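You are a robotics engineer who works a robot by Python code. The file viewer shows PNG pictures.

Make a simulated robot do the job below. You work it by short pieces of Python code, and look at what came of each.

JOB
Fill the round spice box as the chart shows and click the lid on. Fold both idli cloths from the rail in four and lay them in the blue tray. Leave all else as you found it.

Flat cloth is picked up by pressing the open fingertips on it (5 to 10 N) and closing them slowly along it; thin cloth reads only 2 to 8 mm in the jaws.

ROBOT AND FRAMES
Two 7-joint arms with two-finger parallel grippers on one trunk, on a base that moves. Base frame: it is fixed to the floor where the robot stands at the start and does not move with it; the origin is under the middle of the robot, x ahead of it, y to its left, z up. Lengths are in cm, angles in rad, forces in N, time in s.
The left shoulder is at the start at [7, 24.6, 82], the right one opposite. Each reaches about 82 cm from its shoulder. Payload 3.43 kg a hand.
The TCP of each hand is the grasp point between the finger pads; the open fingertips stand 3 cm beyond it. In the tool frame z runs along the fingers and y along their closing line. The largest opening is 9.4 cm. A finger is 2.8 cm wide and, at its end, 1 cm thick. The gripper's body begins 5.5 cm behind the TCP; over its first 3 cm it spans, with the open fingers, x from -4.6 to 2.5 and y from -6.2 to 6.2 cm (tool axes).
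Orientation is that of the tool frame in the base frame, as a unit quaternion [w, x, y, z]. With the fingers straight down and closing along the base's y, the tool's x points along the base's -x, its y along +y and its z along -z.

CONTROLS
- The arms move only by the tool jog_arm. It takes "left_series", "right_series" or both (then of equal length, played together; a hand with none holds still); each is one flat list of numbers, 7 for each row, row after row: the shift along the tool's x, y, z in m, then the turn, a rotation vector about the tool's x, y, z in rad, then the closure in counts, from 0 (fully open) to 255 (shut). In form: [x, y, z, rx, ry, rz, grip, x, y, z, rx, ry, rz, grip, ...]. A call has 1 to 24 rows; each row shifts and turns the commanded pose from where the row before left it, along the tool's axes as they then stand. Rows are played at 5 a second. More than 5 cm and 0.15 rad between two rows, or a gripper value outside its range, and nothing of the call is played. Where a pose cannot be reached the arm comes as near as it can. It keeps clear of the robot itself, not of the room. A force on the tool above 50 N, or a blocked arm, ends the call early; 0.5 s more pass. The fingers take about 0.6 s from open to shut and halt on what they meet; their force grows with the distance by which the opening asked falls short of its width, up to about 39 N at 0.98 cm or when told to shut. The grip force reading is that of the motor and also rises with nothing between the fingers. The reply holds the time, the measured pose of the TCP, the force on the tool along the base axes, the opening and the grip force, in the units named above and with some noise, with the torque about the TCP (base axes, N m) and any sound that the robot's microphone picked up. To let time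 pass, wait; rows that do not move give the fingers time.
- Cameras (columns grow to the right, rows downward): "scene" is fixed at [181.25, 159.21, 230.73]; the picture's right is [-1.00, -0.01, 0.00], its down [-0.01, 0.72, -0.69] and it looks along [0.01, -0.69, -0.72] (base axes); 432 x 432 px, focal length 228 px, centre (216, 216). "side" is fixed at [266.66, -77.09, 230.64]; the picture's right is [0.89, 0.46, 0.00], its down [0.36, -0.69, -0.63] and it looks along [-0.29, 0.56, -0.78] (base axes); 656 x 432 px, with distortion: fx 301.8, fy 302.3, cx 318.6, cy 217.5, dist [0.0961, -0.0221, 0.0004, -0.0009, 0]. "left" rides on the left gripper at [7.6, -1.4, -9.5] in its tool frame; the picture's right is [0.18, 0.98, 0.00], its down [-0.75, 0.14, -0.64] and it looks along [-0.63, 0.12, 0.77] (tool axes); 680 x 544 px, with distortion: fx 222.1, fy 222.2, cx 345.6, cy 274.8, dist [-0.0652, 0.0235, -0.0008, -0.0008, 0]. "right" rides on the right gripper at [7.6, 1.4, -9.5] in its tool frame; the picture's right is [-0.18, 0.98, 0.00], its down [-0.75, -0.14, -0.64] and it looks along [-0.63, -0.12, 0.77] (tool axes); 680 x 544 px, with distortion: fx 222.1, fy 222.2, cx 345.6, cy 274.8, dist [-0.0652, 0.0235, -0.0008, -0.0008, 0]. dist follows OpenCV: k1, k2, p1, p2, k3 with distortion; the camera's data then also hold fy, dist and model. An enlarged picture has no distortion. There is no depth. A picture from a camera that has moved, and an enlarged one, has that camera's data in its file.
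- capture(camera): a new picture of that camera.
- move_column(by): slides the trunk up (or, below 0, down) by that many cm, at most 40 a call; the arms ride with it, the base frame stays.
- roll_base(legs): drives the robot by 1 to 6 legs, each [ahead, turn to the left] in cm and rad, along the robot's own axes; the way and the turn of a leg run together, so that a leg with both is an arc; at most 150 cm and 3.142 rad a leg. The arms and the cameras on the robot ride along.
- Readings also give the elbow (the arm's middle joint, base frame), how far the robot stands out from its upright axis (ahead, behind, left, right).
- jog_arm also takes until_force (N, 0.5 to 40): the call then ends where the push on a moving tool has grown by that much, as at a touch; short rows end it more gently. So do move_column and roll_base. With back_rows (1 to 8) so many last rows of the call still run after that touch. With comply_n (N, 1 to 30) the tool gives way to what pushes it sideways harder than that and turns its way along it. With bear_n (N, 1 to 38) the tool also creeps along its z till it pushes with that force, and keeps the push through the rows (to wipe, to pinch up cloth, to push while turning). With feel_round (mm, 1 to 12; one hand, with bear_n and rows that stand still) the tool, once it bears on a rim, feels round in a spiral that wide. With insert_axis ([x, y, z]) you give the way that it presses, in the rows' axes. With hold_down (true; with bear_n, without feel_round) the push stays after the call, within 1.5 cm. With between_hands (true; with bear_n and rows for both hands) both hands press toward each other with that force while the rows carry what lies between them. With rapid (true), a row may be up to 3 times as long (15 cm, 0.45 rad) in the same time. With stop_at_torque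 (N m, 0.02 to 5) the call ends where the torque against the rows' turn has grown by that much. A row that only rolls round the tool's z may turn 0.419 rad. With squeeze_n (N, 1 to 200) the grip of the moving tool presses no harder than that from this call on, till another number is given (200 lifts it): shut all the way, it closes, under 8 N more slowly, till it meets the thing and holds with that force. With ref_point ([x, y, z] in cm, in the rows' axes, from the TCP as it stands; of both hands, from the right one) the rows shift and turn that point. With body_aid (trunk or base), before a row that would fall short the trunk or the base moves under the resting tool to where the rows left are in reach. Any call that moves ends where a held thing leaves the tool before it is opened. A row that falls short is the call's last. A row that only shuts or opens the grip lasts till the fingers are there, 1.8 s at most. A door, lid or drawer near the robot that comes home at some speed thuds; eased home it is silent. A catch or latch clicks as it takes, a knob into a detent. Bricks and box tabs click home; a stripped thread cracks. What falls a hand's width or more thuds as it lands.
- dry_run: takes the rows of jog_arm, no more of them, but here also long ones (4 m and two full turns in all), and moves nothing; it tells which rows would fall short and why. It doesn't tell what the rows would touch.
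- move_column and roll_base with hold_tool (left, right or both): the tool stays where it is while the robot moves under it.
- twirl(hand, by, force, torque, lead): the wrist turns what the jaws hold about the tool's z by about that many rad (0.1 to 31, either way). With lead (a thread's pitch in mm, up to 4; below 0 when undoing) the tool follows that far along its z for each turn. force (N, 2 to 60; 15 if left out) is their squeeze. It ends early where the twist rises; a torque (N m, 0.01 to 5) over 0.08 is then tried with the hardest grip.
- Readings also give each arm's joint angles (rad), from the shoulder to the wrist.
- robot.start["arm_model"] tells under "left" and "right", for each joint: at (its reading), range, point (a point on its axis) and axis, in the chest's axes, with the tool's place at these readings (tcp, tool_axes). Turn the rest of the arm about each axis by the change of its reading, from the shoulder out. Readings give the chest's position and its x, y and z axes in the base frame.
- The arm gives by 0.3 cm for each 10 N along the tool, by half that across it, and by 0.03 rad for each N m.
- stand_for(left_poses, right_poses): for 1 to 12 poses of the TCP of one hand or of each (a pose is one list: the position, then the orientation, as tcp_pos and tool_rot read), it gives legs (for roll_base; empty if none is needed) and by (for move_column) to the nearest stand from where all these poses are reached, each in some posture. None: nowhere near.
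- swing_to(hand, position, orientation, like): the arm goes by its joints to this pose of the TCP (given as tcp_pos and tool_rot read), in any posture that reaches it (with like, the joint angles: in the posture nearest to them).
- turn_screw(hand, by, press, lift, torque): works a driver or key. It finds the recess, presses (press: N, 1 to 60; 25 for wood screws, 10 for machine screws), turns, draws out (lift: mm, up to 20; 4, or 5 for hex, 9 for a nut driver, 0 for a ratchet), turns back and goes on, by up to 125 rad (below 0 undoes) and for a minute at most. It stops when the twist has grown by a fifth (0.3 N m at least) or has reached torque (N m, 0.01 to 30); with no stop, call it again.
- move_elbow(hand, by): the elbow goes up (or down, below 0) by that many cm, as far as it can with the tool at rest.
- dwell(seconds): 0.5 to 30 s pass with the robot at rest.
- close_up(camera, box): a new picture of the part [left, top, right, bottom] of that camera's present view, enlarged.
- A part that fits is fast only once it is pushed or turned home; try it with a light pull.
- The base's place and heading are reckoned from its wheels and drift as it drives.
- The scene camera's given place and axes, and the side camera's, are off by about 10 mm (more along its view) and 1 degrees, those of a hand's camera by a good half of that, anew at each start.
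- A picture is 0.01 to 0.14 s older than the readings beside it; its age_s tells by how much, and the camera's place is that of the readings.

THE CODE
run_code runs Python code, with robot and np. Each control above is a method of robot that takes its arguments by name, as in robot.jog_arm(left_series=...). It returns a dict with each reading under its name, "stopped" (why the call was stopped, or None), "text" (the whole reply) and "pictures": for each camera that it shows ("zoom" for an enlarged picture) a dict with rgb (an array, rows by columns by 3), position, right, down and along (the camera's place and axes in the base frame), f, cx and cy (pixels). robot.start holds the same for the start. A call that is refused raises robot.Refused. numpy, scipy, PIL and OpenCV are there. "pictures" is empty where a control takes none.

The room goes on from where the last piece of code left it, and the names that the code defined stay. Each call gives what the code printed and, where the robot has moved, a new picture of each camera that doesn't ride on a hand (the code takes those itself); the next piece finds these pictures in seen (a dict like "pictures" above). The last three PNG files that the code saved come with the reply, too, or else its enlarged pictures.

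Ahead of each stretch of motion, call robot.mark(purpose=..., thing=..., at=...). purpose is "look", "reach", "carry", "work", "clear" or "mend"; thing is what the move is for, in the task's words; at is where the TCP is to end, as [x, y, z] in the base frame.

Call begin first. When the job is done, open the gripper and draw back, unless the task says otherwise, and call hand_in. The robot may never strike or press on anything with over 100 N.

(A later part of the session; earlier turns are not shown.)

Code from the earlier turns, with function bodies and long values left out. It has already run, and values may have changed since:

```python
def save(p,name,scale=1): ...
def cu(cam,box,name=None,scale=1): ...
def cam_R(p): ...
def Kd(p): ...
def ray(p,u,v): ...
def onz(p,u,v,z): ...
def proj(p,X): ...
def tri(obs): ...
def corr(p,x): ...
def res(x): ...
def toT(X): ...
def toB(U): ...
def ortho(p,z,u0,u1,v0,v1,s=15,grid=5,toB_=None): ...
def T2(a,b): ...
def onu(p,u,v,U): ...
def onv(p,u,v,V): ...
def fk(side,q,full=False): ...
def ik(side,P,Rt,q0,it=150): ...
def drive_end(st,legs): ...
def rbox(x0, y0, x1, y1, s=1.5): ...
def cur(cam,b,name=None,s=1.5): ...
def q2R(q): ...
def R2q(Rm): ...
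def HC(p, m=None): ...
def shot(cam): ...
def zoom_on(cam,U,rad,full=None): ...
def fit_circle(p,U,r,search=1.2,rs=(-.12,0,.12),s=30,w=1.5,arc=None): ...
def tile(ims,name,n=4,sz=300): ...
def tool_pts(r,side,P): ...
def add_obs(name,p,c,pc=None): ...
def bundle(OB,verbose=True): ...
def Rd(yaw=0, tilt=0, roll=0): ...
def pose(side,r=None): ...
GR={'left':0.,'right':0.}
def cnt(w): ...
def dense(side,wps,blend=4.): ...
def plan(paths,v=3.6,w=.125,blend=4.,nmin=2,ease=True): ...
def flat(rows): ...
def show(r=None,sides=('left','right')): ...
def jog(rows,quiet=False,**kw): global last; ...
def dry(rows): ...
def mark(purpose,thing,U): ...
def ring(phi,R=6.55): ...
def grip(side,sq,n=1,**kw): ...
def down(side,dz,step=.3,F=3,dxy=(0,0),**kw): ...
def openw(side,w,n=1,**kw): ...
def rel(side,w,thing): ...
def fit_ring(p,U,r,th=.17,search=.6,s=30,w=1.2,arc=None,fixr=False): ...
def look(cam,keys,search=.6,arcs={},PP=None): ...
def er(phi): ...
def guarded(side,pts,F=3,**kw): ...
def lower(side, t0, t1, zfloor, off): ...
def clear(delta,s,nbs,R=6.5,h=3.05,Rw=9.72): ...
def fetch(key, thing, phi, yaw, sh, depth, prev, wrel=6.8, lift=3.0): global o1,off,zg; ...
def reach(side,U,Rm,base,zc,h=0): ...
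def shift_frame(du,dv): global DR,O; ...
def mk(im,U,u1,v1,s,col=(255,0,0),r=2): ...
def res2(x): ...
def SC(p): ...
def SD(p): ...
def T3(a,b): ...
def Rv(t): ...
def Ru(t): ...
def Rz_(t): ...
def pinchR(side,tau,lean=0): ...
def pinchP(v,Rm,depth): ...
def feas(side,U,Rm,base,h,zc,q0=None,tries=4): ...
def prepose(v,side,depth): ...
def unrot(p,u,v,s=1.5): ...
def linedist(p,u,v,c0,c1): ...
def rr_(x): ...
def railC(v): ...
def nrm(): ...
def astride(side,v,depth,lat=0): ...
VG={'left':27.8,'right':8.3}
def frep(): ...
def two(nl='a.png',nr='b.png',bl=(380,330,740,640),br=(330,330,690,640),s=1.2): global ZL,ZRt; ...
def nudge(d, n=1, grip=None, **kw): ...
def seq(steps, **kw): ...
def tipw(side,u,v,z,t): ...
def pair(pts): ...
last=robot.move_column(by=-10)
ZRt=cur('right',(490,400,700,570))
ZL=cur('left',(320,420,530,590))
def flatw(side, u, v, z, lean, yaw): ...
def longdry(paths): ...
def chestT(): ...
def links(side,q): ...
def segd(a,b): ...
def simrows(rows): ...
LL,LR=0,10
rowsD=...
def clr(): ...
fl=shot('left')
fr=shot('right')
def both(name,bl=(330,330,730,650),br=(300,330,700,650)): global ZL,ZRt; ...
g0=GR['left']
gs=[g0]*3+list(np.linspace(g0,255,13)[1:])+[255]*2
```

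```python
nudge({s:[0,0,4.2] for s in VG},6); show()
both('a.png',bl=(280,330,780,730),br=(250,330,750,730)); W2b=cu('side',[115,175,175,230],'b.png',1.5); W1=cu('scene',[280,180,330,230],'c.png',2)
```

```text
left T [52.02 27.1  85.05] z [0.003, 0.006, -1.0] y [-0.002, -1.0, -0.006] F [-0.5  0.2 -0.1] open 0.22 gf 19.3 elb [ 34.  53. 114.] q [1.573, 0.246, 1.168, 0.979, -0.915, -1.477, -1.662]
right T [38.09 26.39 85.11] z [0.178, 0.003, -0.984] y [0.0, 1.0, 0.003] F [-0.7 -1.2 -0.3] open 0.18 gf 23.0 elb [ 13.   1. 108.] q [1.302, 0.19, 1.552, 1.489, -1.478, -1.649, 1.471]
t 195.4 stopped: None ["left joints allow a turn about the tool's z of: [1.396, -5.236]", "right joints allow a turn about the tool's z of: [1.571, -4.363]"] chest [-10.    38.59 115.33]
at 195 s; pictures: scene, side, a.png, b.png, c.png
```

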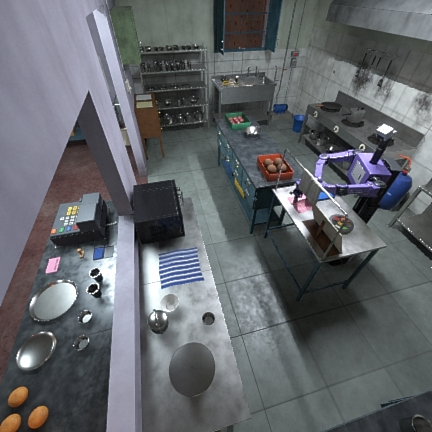

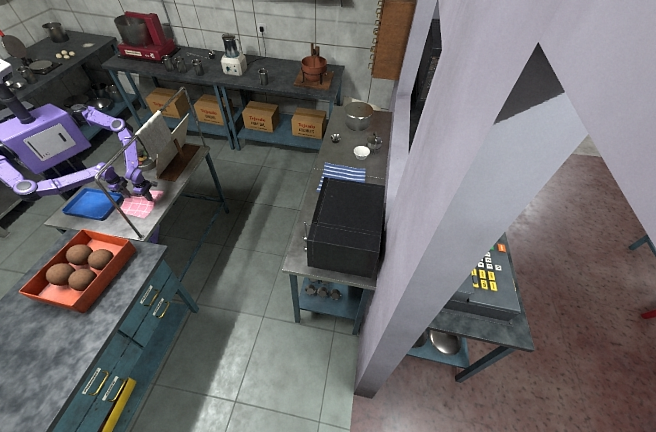

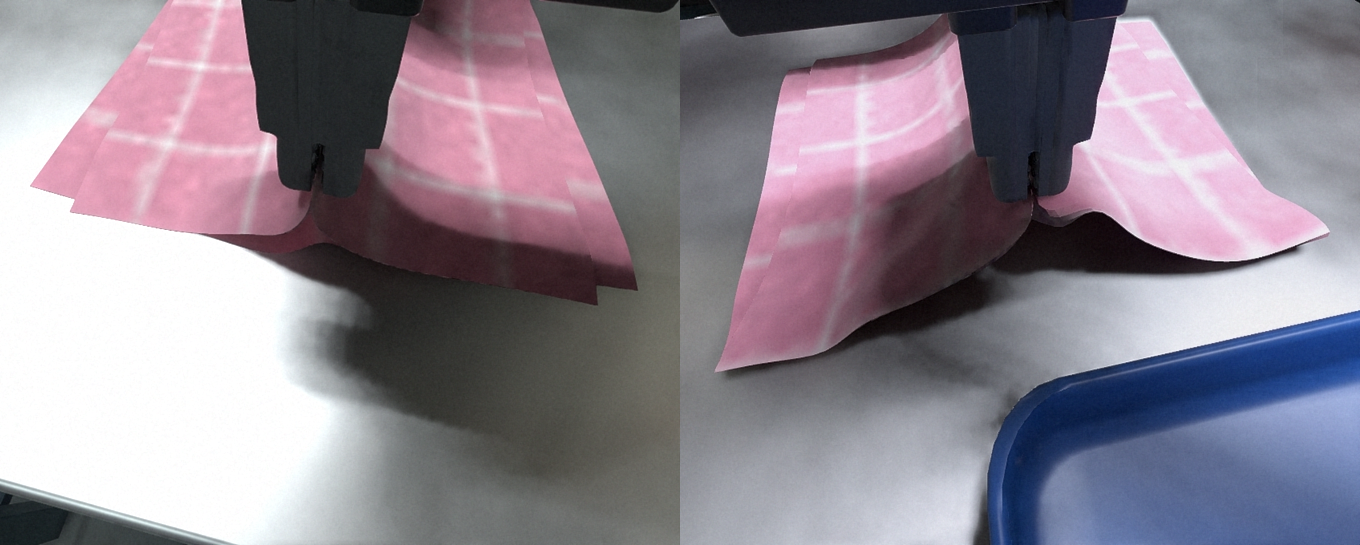

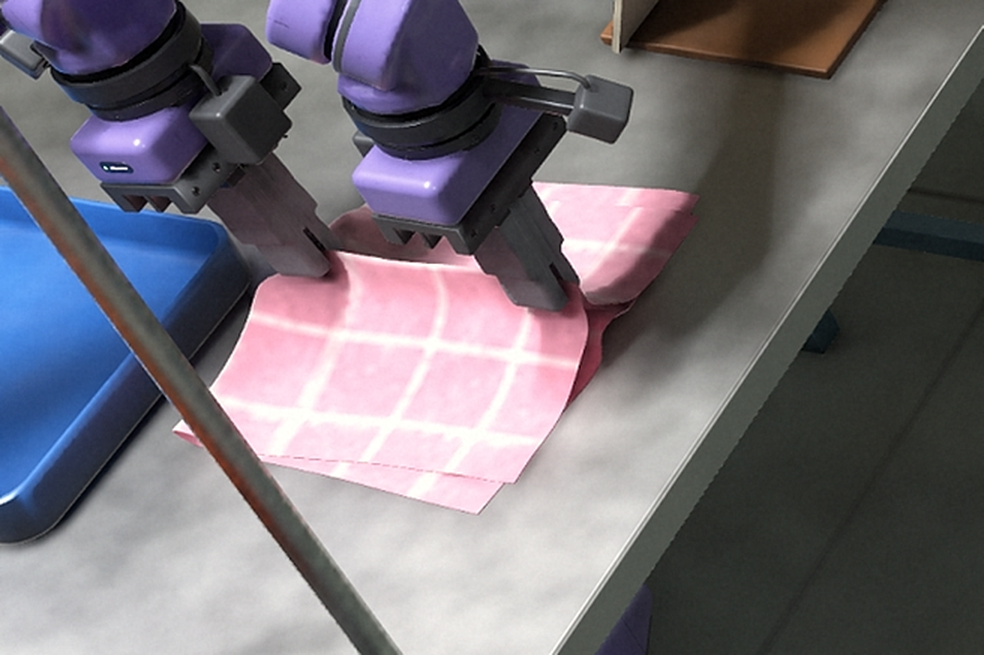

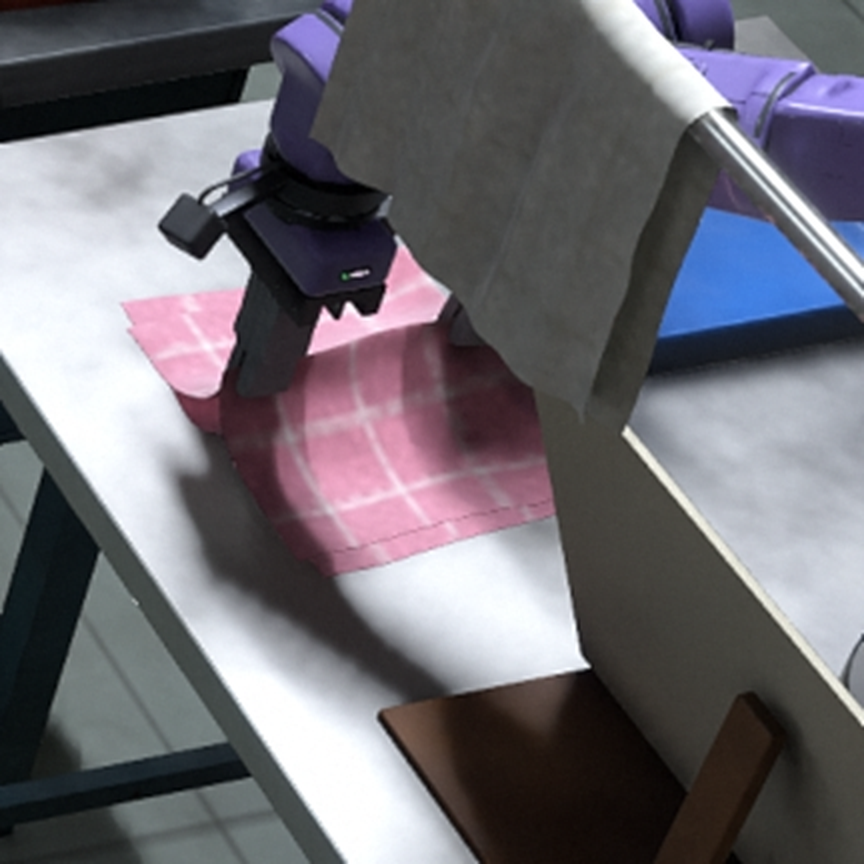

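```python
hl=HC(ZL)
def ur(p,u,v): h,w=p['rgb'].shape[:2]; return w-u,h-v
for nm,q in(('top R',(71,212)),('bot R',(31,186)),('top L',(597,304)),('bot L',(637,290))): print(nm,toT(onz(hl,*ur(ZL,*q),78.0)))
print('lower ridge',onu(hl,*ur(ZL,317,243),54.3))
nudge({s:[0,0,3.2] for s in VG},5); show()
ZL=cur('left',(280,330,780,730),'a.png'); ZL['cam']='left'; W2b=cu('side',[115,170,175,225],'b.png',1.5); W1=cu('scene',[280,180,330,230],'c.png',2)
```

```text
top R [54.17 17.42 78.  ]
bot R [53.42 15.2  78.  ]
top L [53.88 37.1  78.  ]
bot L [53.12 38.6  78.  ]
lower ridge [54.3  27.28 79.88]
left T [52.06 27.09 88.14] z [0.003, 0.006, -1.0] y [-0.002, -1.0, -0.006] F [-0.7  0.2 -0.3] open 0.22 gf 19.4 elb [ 34.  54. 116.] q [1.635, 0.265, 1.169, 1.019, -0.866, -1.525, -1.634]
right T [38.15 26.39 88.26] z [0.176, 0.003, -0.984] y [0.0, 1.0, 0.003] F [ 0.2 -0.7  0.2] open 0.18 gf 23.1 elb [ 13.   1. 109.] q [1.353, 0.199, 1.58, 1.518, -1.407, -1.71, 1.503]
t 196.9 stopped: None ["left joints allow a turn about the tool's z of: [1.396, -5.236]", "right joints allow a turn about the tool's z of: [1.571, -4.538]"] chest [-10.    38.59 115.31]
at 197 s; pictures: scene, side, a.png, b.png, c.png
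```

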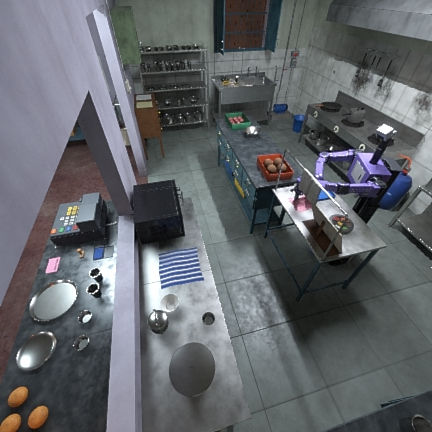

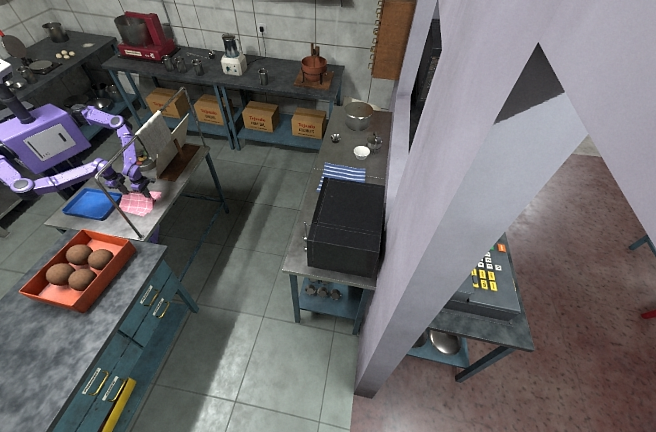

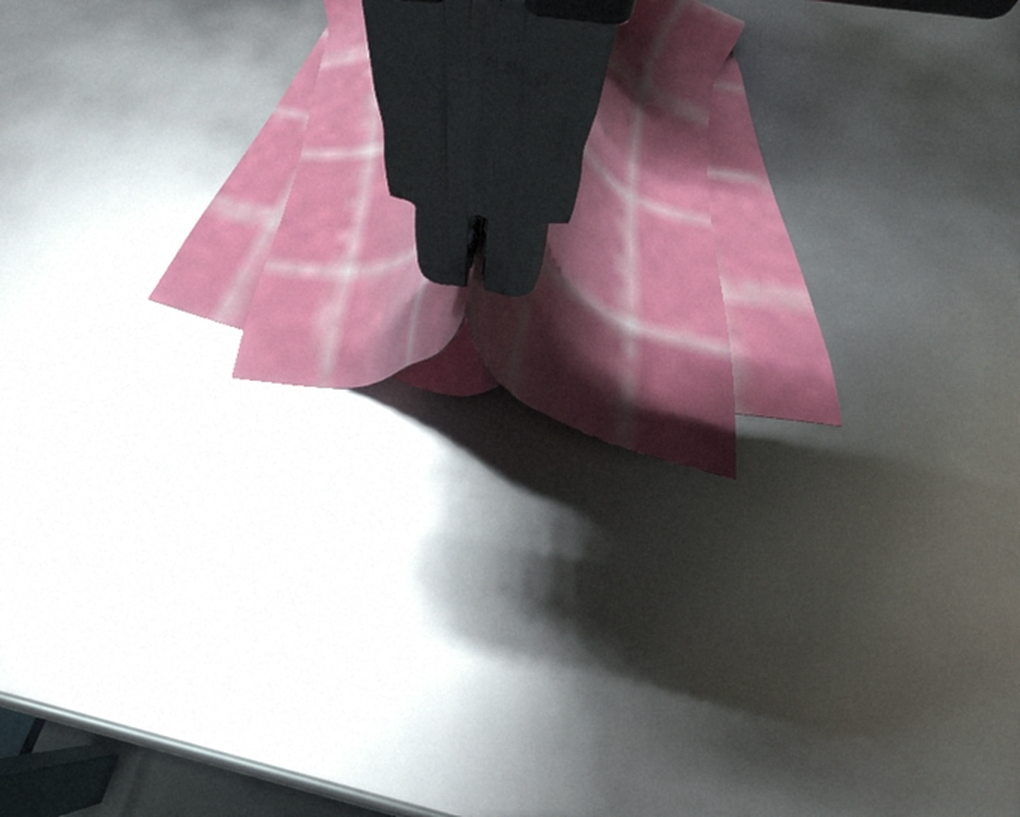

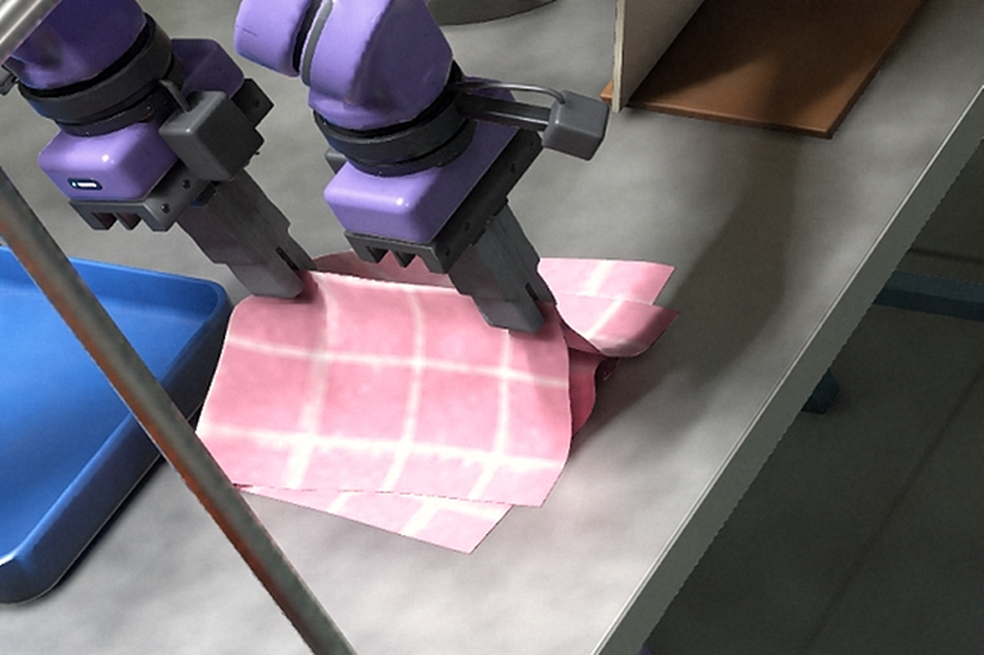

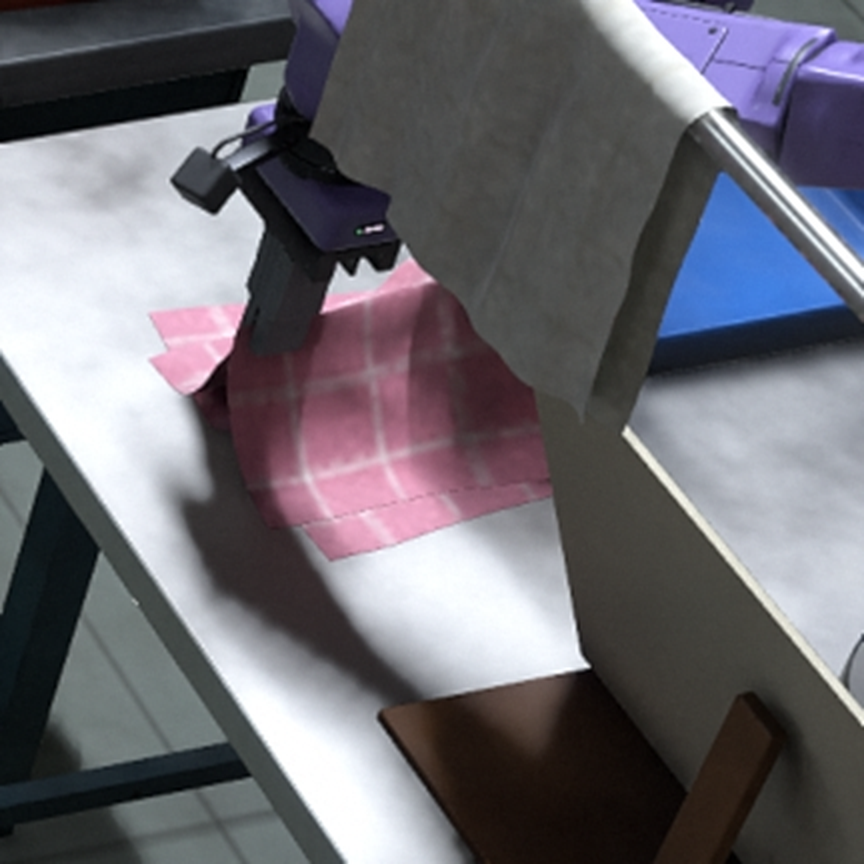

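```python
hl=HC(ZL)
for nm,q in(('top R',(233,377)),('bot R',(149,298)),('top L',(736,478)),('bot L',(841,425))): print(nm,toT(onz(hl,*unrot(ZL,*q),78.0)))
for uv in((598,370),(603,363),(596,380)): print('lower ridge',T3((hl,*unrot(ZL,462,396)),(SD(W2b),uv[0]/1.5,uv[1]/1.5)))
for U in(53,54,54.5,55): print(onu(hl,*unrot(ZL,462,396),U))
W2c=cu('side',[135,188,165,212],'a.png',1.5); W1c=cu('scene',[286,194,306,214],'b.png',2)
ZRt=cur('right',(250,330,750,730),'c.png'); ZRt['cam']='right'
```

```text
top R [54.13 20.06 78.  ]
bot R [52.23 16.38 78.  ]
top L [54.17 34.49 78.  ]
bot L [52.19 37.52 78.  ]
lower ridge (array([54.63, 27.08, 81.26]), [0.14, 0.14])
lower ridge (array([54.92, 27.18, 81.77]), [0.27, 0.27])
lower ridge (array([54.3 , 27.  , 80.47]), [0.07, 0.07])
[53.   26.77 76.79]
[54.   26.92 79.77]
[54.5  27.   81.25]
[55.   27.08 82.74]
at 197 s; pictures: a.png, b.png, c.png
```

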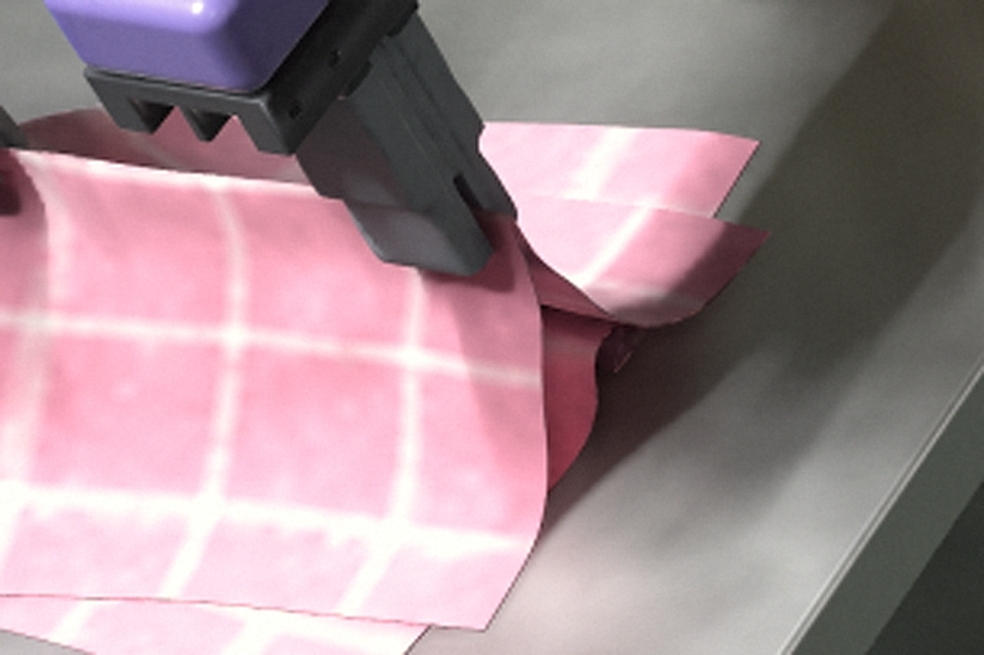

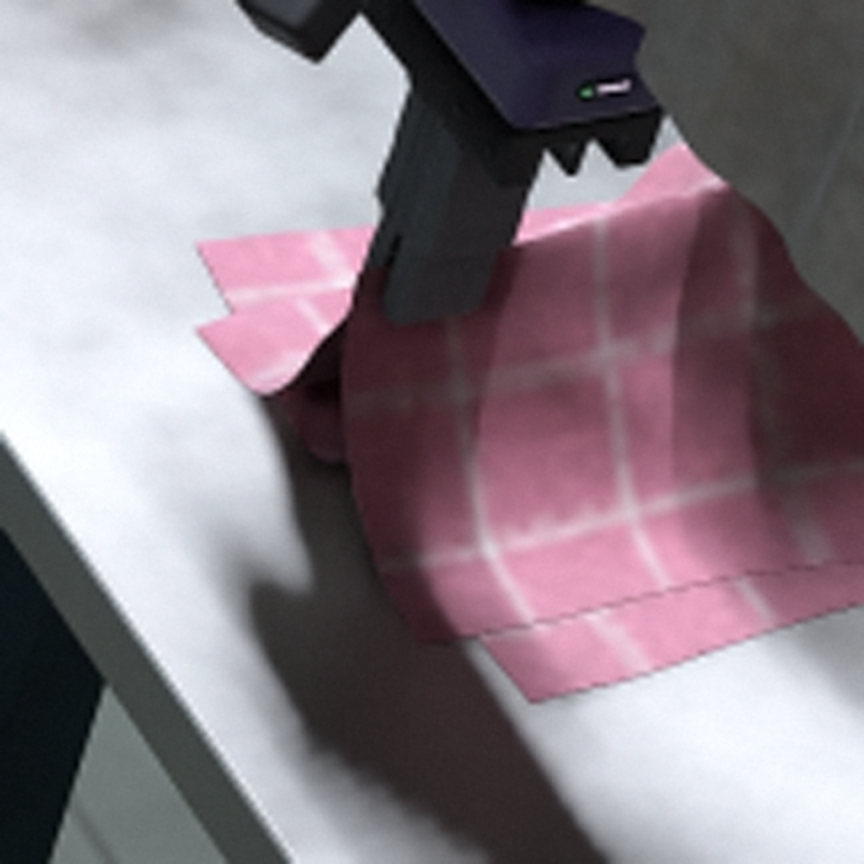

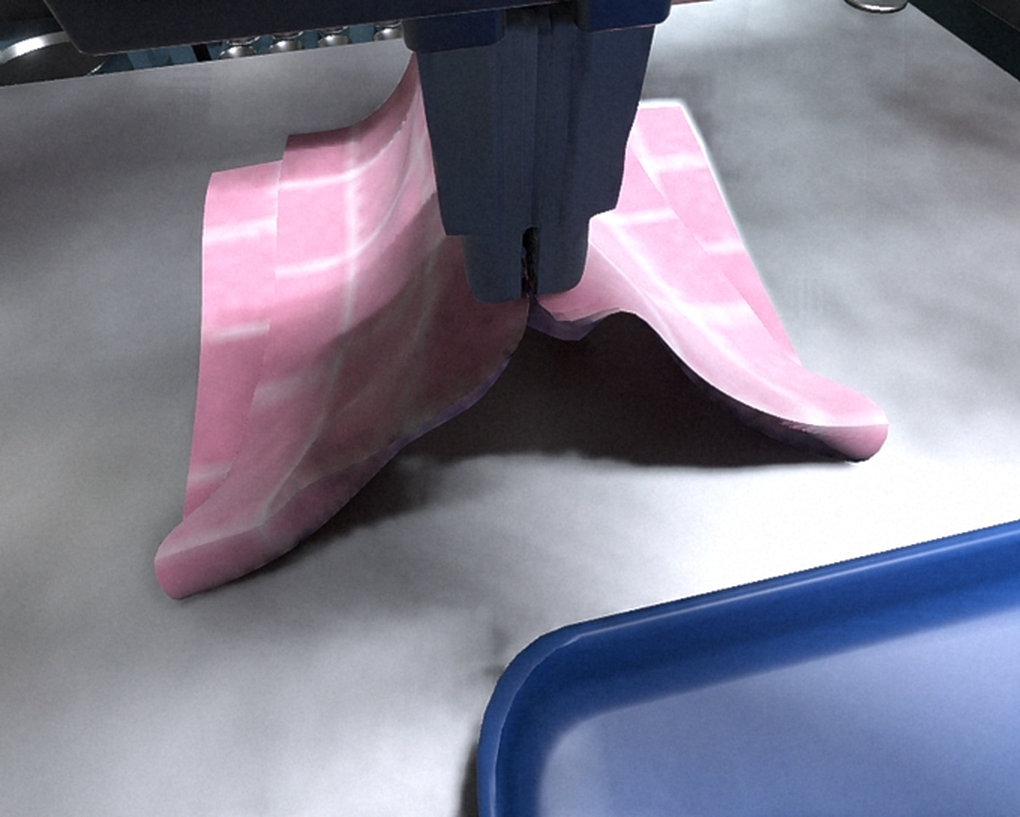

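```python
mark('mend','pink idli cloth',[51.5,27.05,82])
st=[({'left':[-.05,0,-.6]},255),({'left':[-.1,0,-1.1]},255),({'left':[-.15,0,-1.1]},255)]
for k,w in enumerate((1.2,2.0,2.8,3.6,4.3)): st.append(({'left':[-.04,0,-.62]},cnt(w)))
seq(st); show(sides=['left'])
ZL=cur('left',(280,330,780,730),'a.png'); ZL['cam']='left'; W2b=cu('side',[125,178,170,215],'b.png',1.5); W1=cu('scene',[284,190,314,220],'c.png',2)
```

```text
left T [51.55 27.08 82.26] z [0.0, 0.0, -1.0] y [-0.002, -1.0, 0.0] F [0.  0.1 0.4] open 4.25 gf 0.1 elb [ 34.  53. 113.] q [1.522, 0.236, 1.162, 0.96, -0.955, -1.422, -1.681]
t 198.9 stopped: None ["left joints allow a turn about the tool's z of: [1.396, -5.236]"] chest [ -9.99  38.57 115.36]
at 199 s; pictures: scene, side, a.png, b.png, c.png
```

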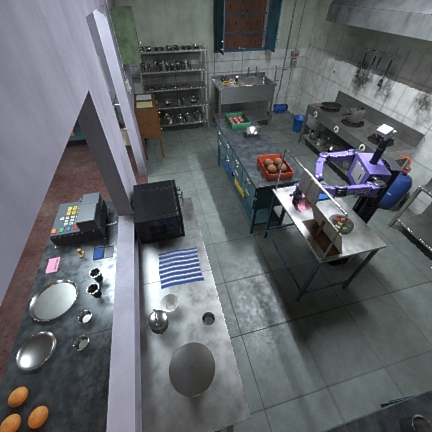

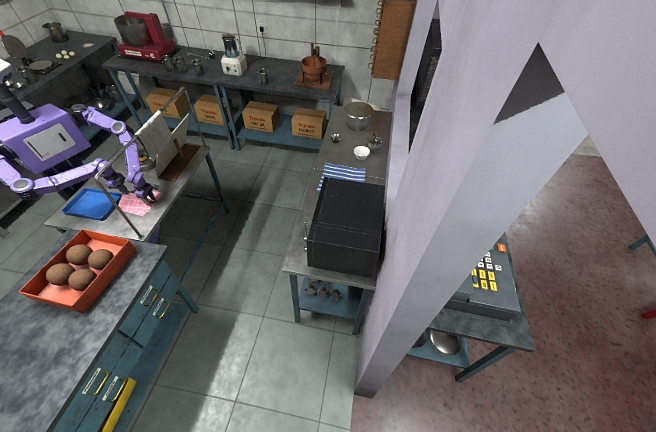

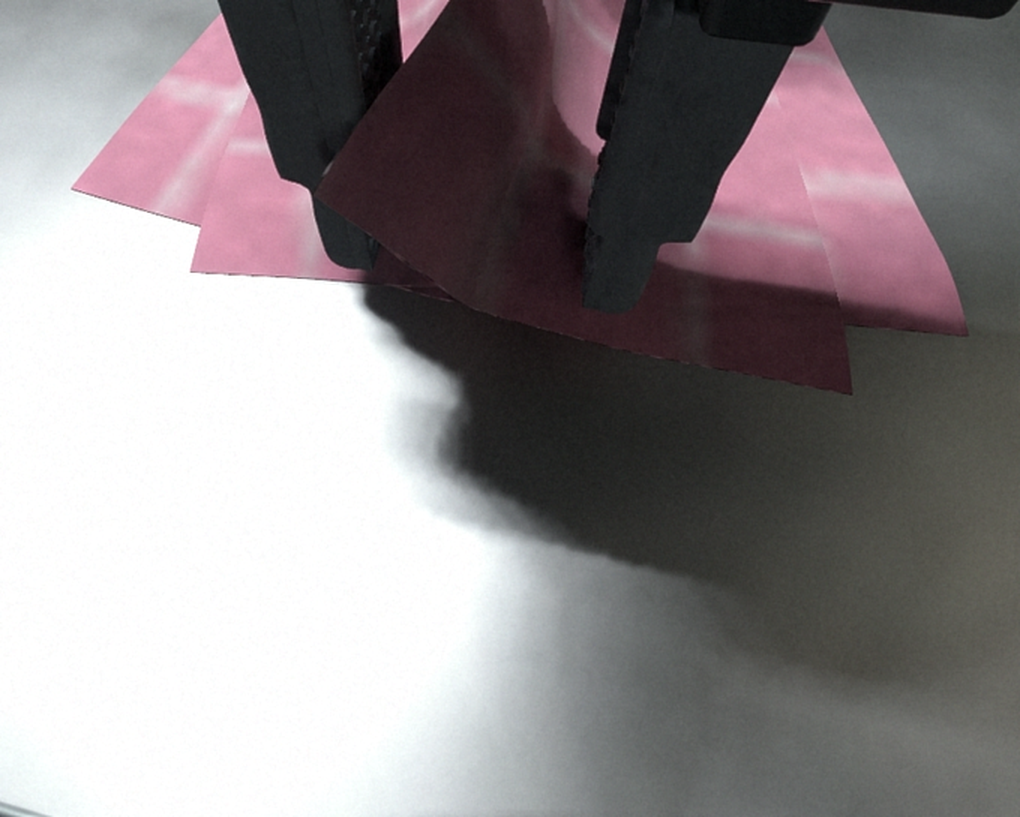

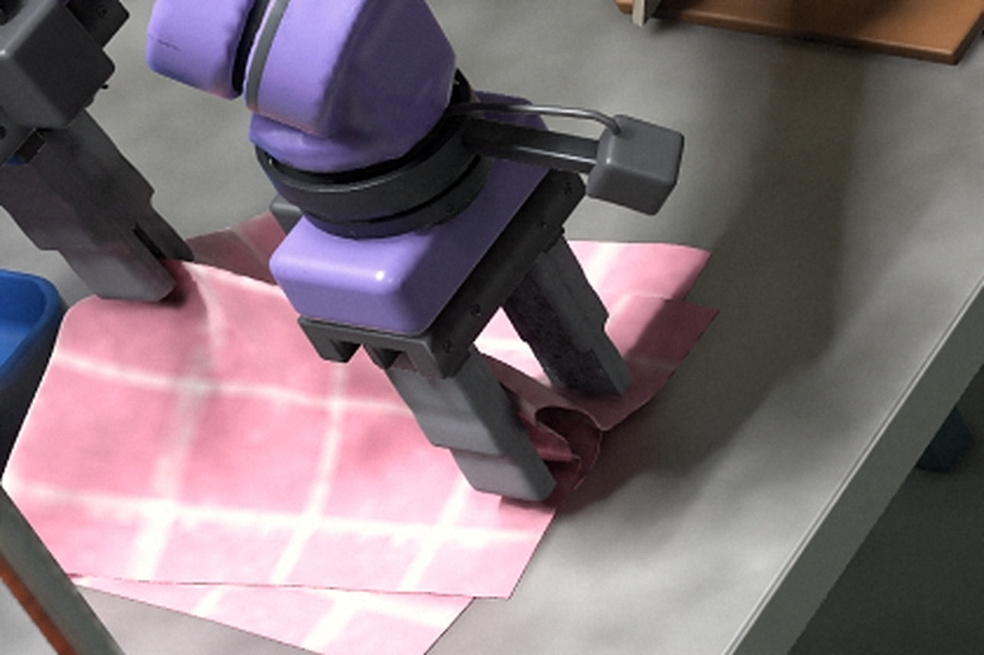

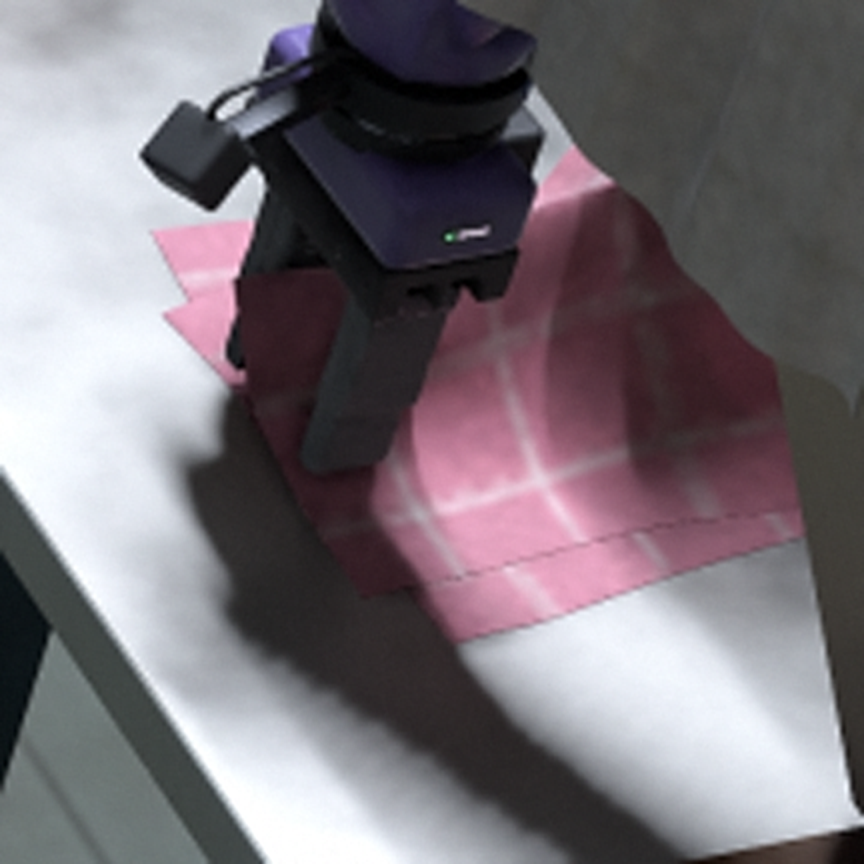

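```python
hl=HC(ZL)
for nm,q in(('top R',(191,271)),('bot R',(71,189)),('top L',(852,394)),('bot L',(967,335))): print(nm,toT(onz(hl,*unrot(ZL,*q),78.0)))
print('top ridge',T3((hl,*unrot(ZL,315,196)),(SC(W1),236/2,277/2)))
W2c=cu('side',[140,192,162,210],'a.png',1.5)
```

```text
top R [53.2  20.47 78.  ]
bot R [51.57 16.44 78.  ]
top L [53.34 34.86 78.  ]
bot L [51.56 37.52 78.  ]
top ridge (array([54.11, 24.73, 83.37]), [0.03, 0.03])
at 199 s; pictures: a.png
```

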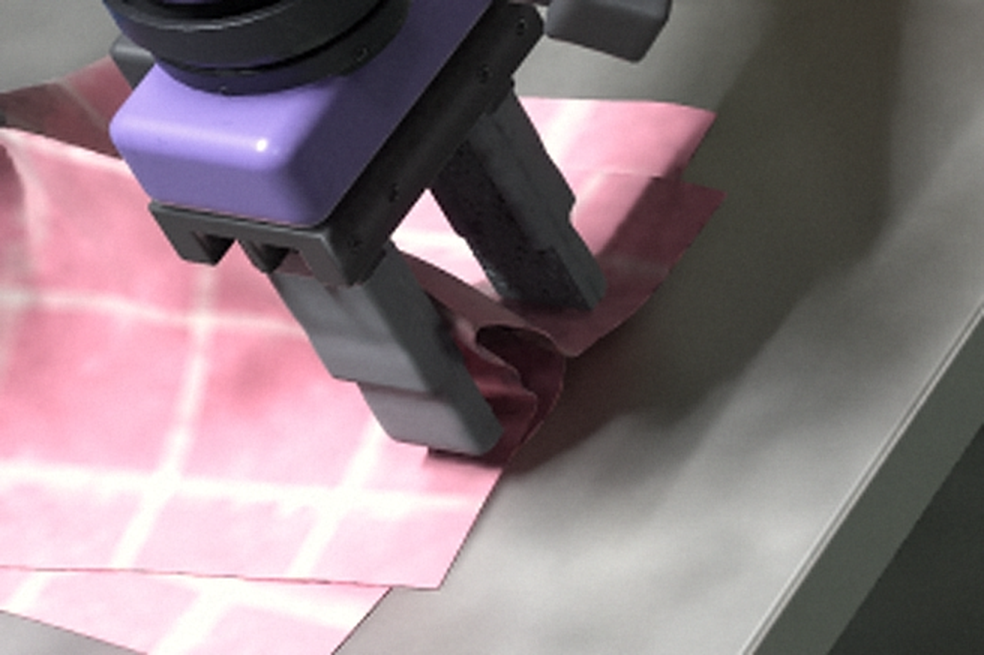

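```python
seq([({'left':[0,0,-.3]},cnt(3.4)),({'left':[0,0,-.3]},cnt(3.4)),({'left':[0,0,-.35]},cnt(3.4))])
Rm=pose('left')[1]; dv=Rm.T@np.array([0,-.6,0])/100/12
rows=[[0,0,0,0,0,0,cnt(3.4)]]*3+[[*dv,0,0,0,cnt(w)] for w in np.linspace(3.4,9.4,13)[1:]]+[[0,0,0,0,0,0,0]]
jog({'left':rows},bear_n=5)
ZL=cur('left',(230,300,830,780),'a.png'); ZL['cam']='left'; W2b=cu('side',[130,182,166,211],'b.png',1.5); W1=cu('scene',[284,190,314,220],'c.png',2)
```

```text
left T [51.52 26.56 81.19] z [0.002, 0.002, -1.0] y [-0.002, -1.0, -0.002] F [-0.4  1.   4.5] open 9.4 gf 0.1 elb [ 33.  52. 112.] q [1.497, 0.201, 1.154, 0.909, -0.955, -1.407, -1.702]
t 203.6 stopped: None ["left joints allow a turn about the tool's z of: [1.396, -5.236]"] chest [-10.05  38.59 115.36]
at 204 s; pictures: scene, side, a.png, b.png, c.png
```

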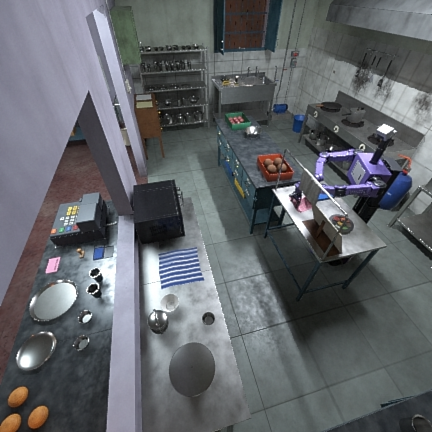

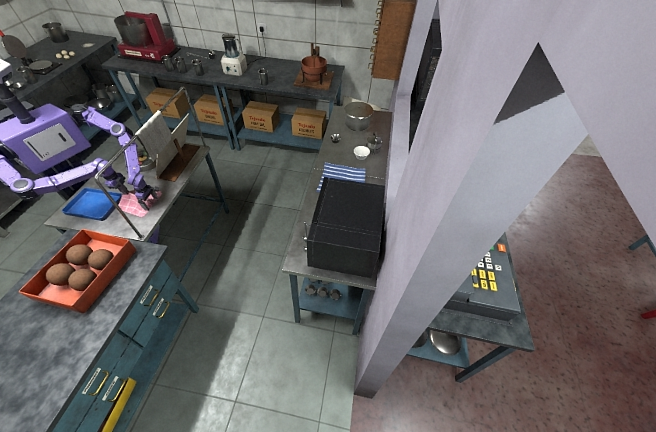

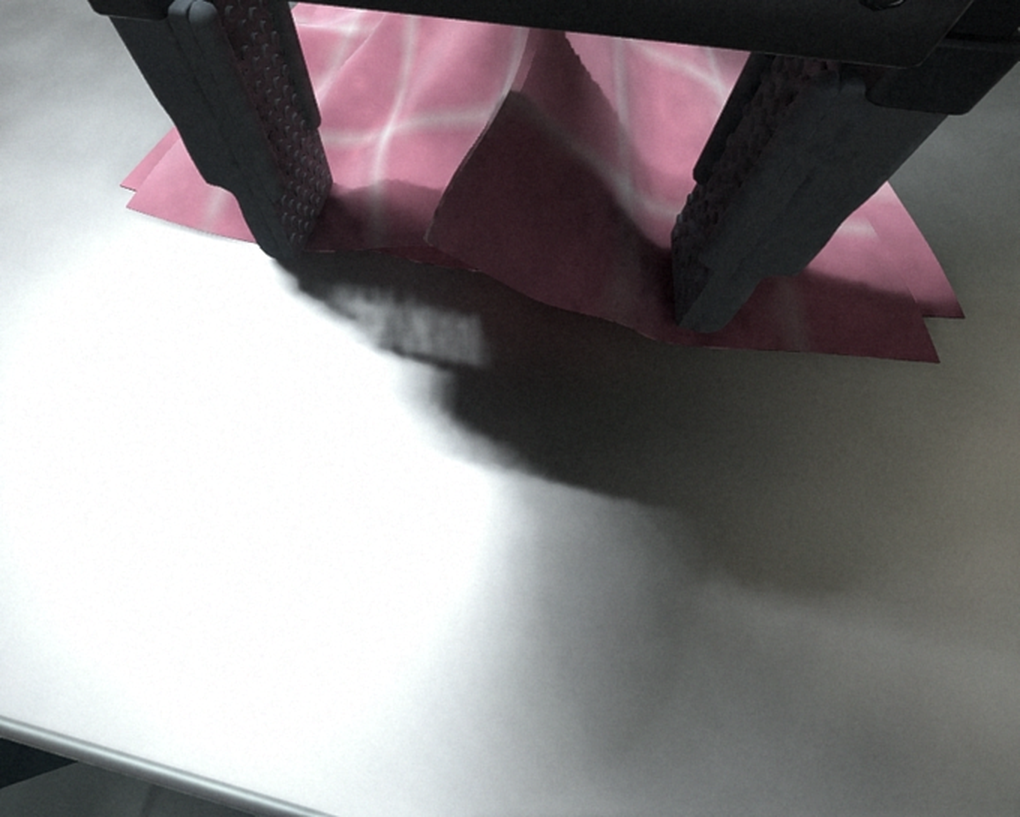

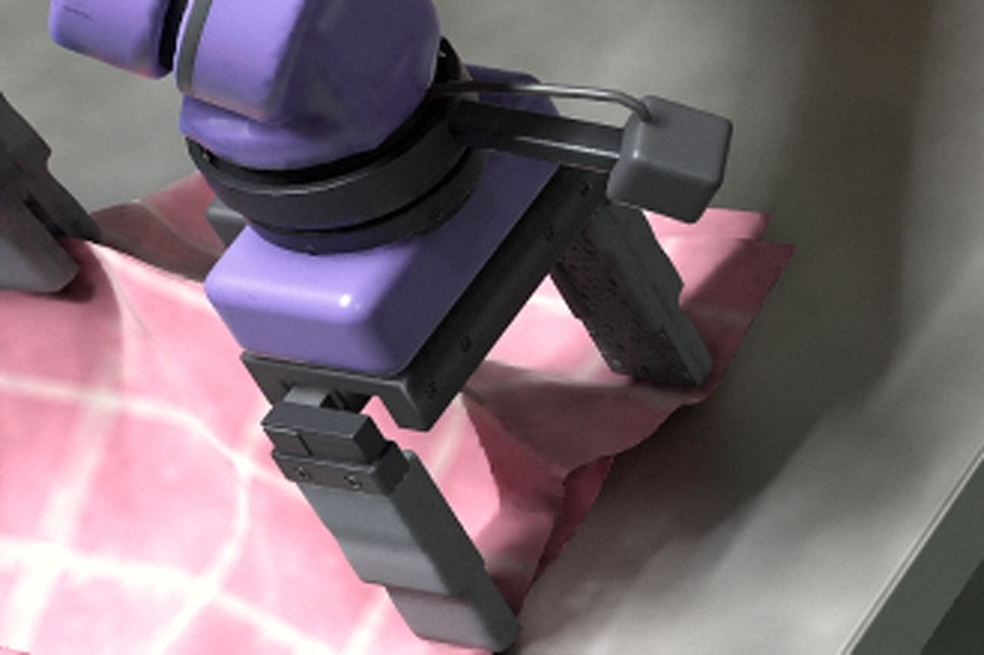

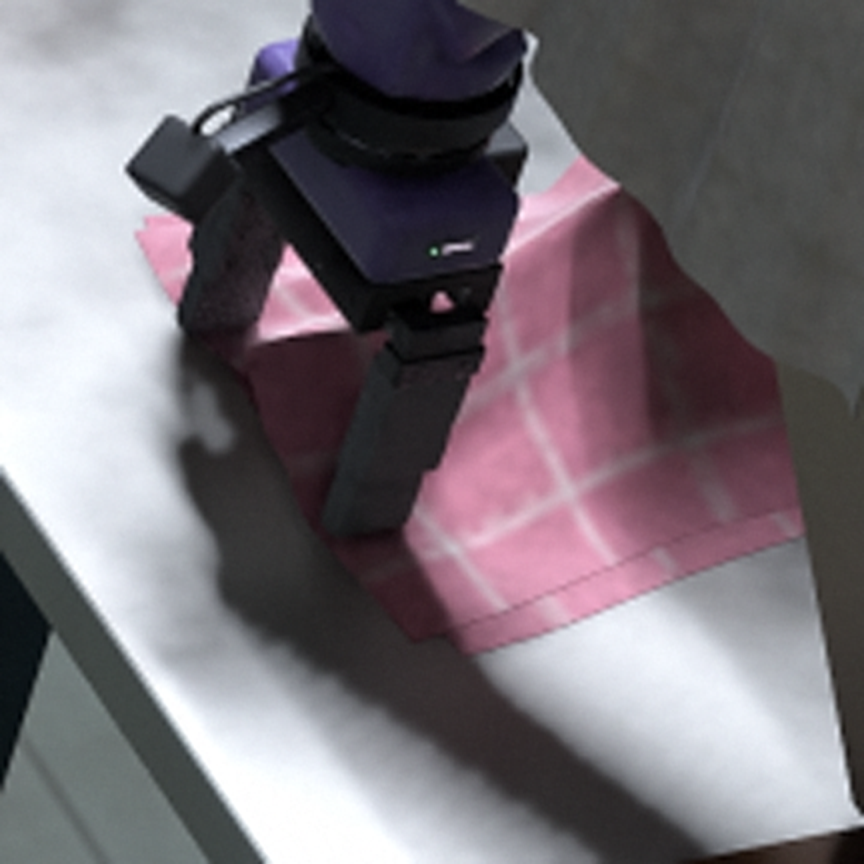

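```python
hl=HC(ZL)
for nm,q in(('top R',(127,207)),('bot R',(120,186)),('top L',(939,362)),('bot L',(964,317))): print(nm,toT(onz(hl,*unrot(ZL,*q),78.0)))
st=[({'left':[0,0,.55]},0)]+[({'left':[0,.04,0]},float(g)) for g in np.linspace(0,255,11)[1:]]+[({'left':[0,0,0]},255)]
seq(st,squeeze_n=20); show(sides=['left'])
ZL=cur('left',(280,330,780,730),'a.png'); ZL['cam']='left'; W2b=cu('side',[130,182,166,211],'b.png',1.5)
```

```text
top R [52.19 16.38 78.  ]
bot R [51.54 15.75 78.  ]
top L [52.77 37.12 78.  ]
bot L [51.47 38.1  78.  ]
left T [51.59 26.87 81.51] z [0.0, 0.002, -1.0] y [-0.004, -1.0, -0.002] F [-0.2 -0.4  0.6] open 1.15 gf 17.9 elb [ 33.  52. 112.] q [1.51, 0.215, 1.148, 0.929, -0.946, -1.408, -1.702]
t 222.5 stopped: None ["left joints allow a turn about the tool's z of: [1.396, -5.236]"] chest [-10.01  38.58 115.36]
at 223 s; pictures: scene, side, a.png, b.png
```

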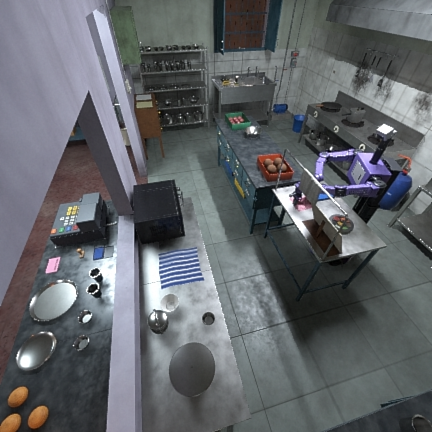

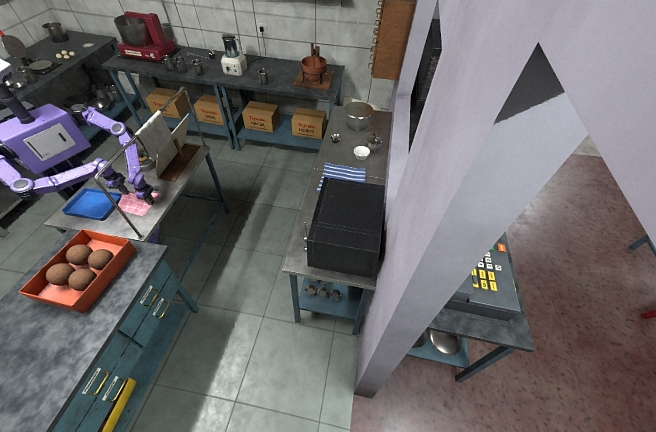

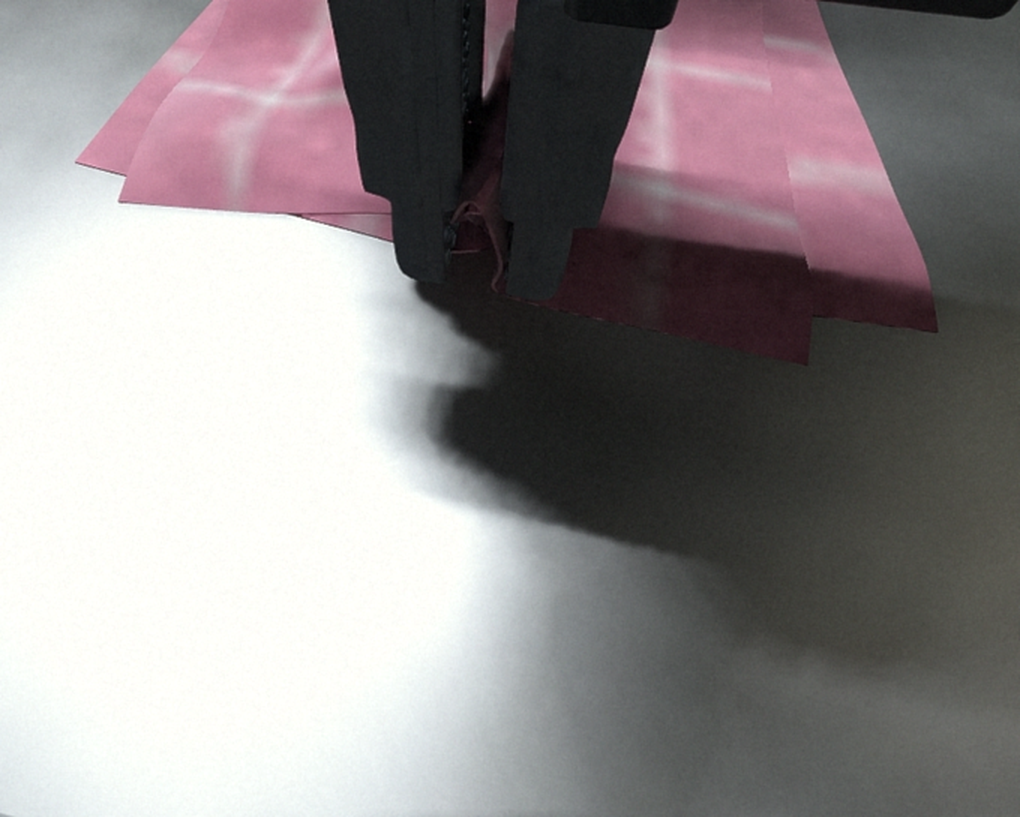

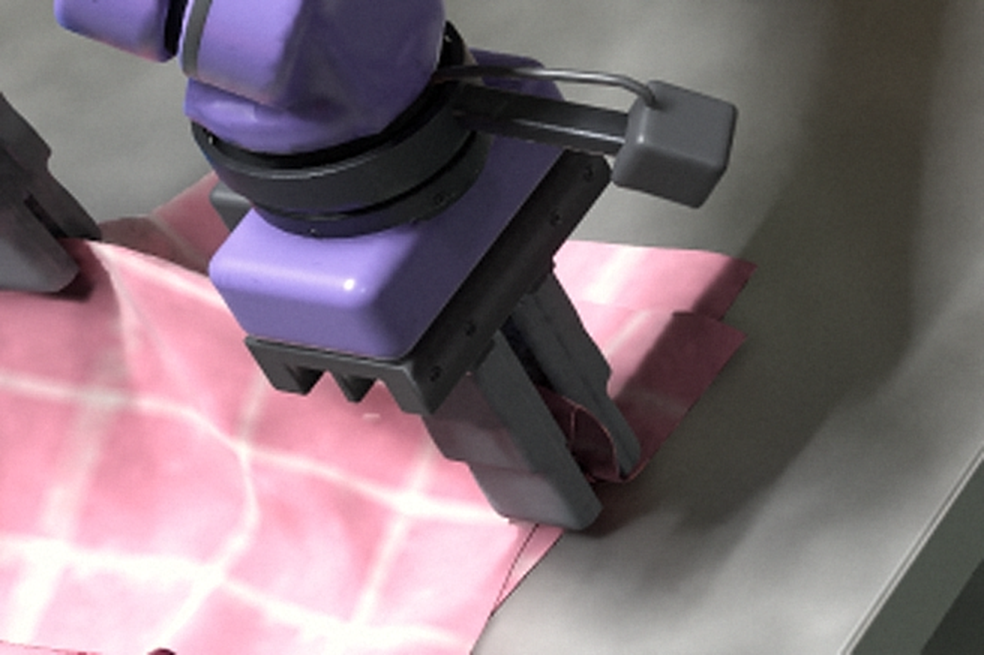

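```python
hl=HC(ZL)
for nm,q in(('top R',(119,202)),('bot R',(75,162)),('top L',(808,365)),('bot L',(937,332))): print(nm,toT(onz(hl,*unrot(ZL,*q),78.0)))
def bright(p,g=.5): return (255*(np.asarray(p['rgb'])/255.)**g).astype(np.uint8)
Z2=cur('left',(430,380,600,516)); save(np.rot90(bright(Z2),2),'a.png',1.5)
W2c=cu('side',[145,193,163,207]); save(bright(W2c,.65),'b.png',1.5); W1=cu('scene',[284,190,314,220]); save(bright(W1,.7),'c.png',2)
```

```text
top R [52.18 18.2  78.  ]
bot R [51.26 16.51 78.  ]
top L [53.3  33.52 78.  ]
bot L [52.11 36.2  78.  ]
at 223 s; pictures: a.png, b.png, c.png
```

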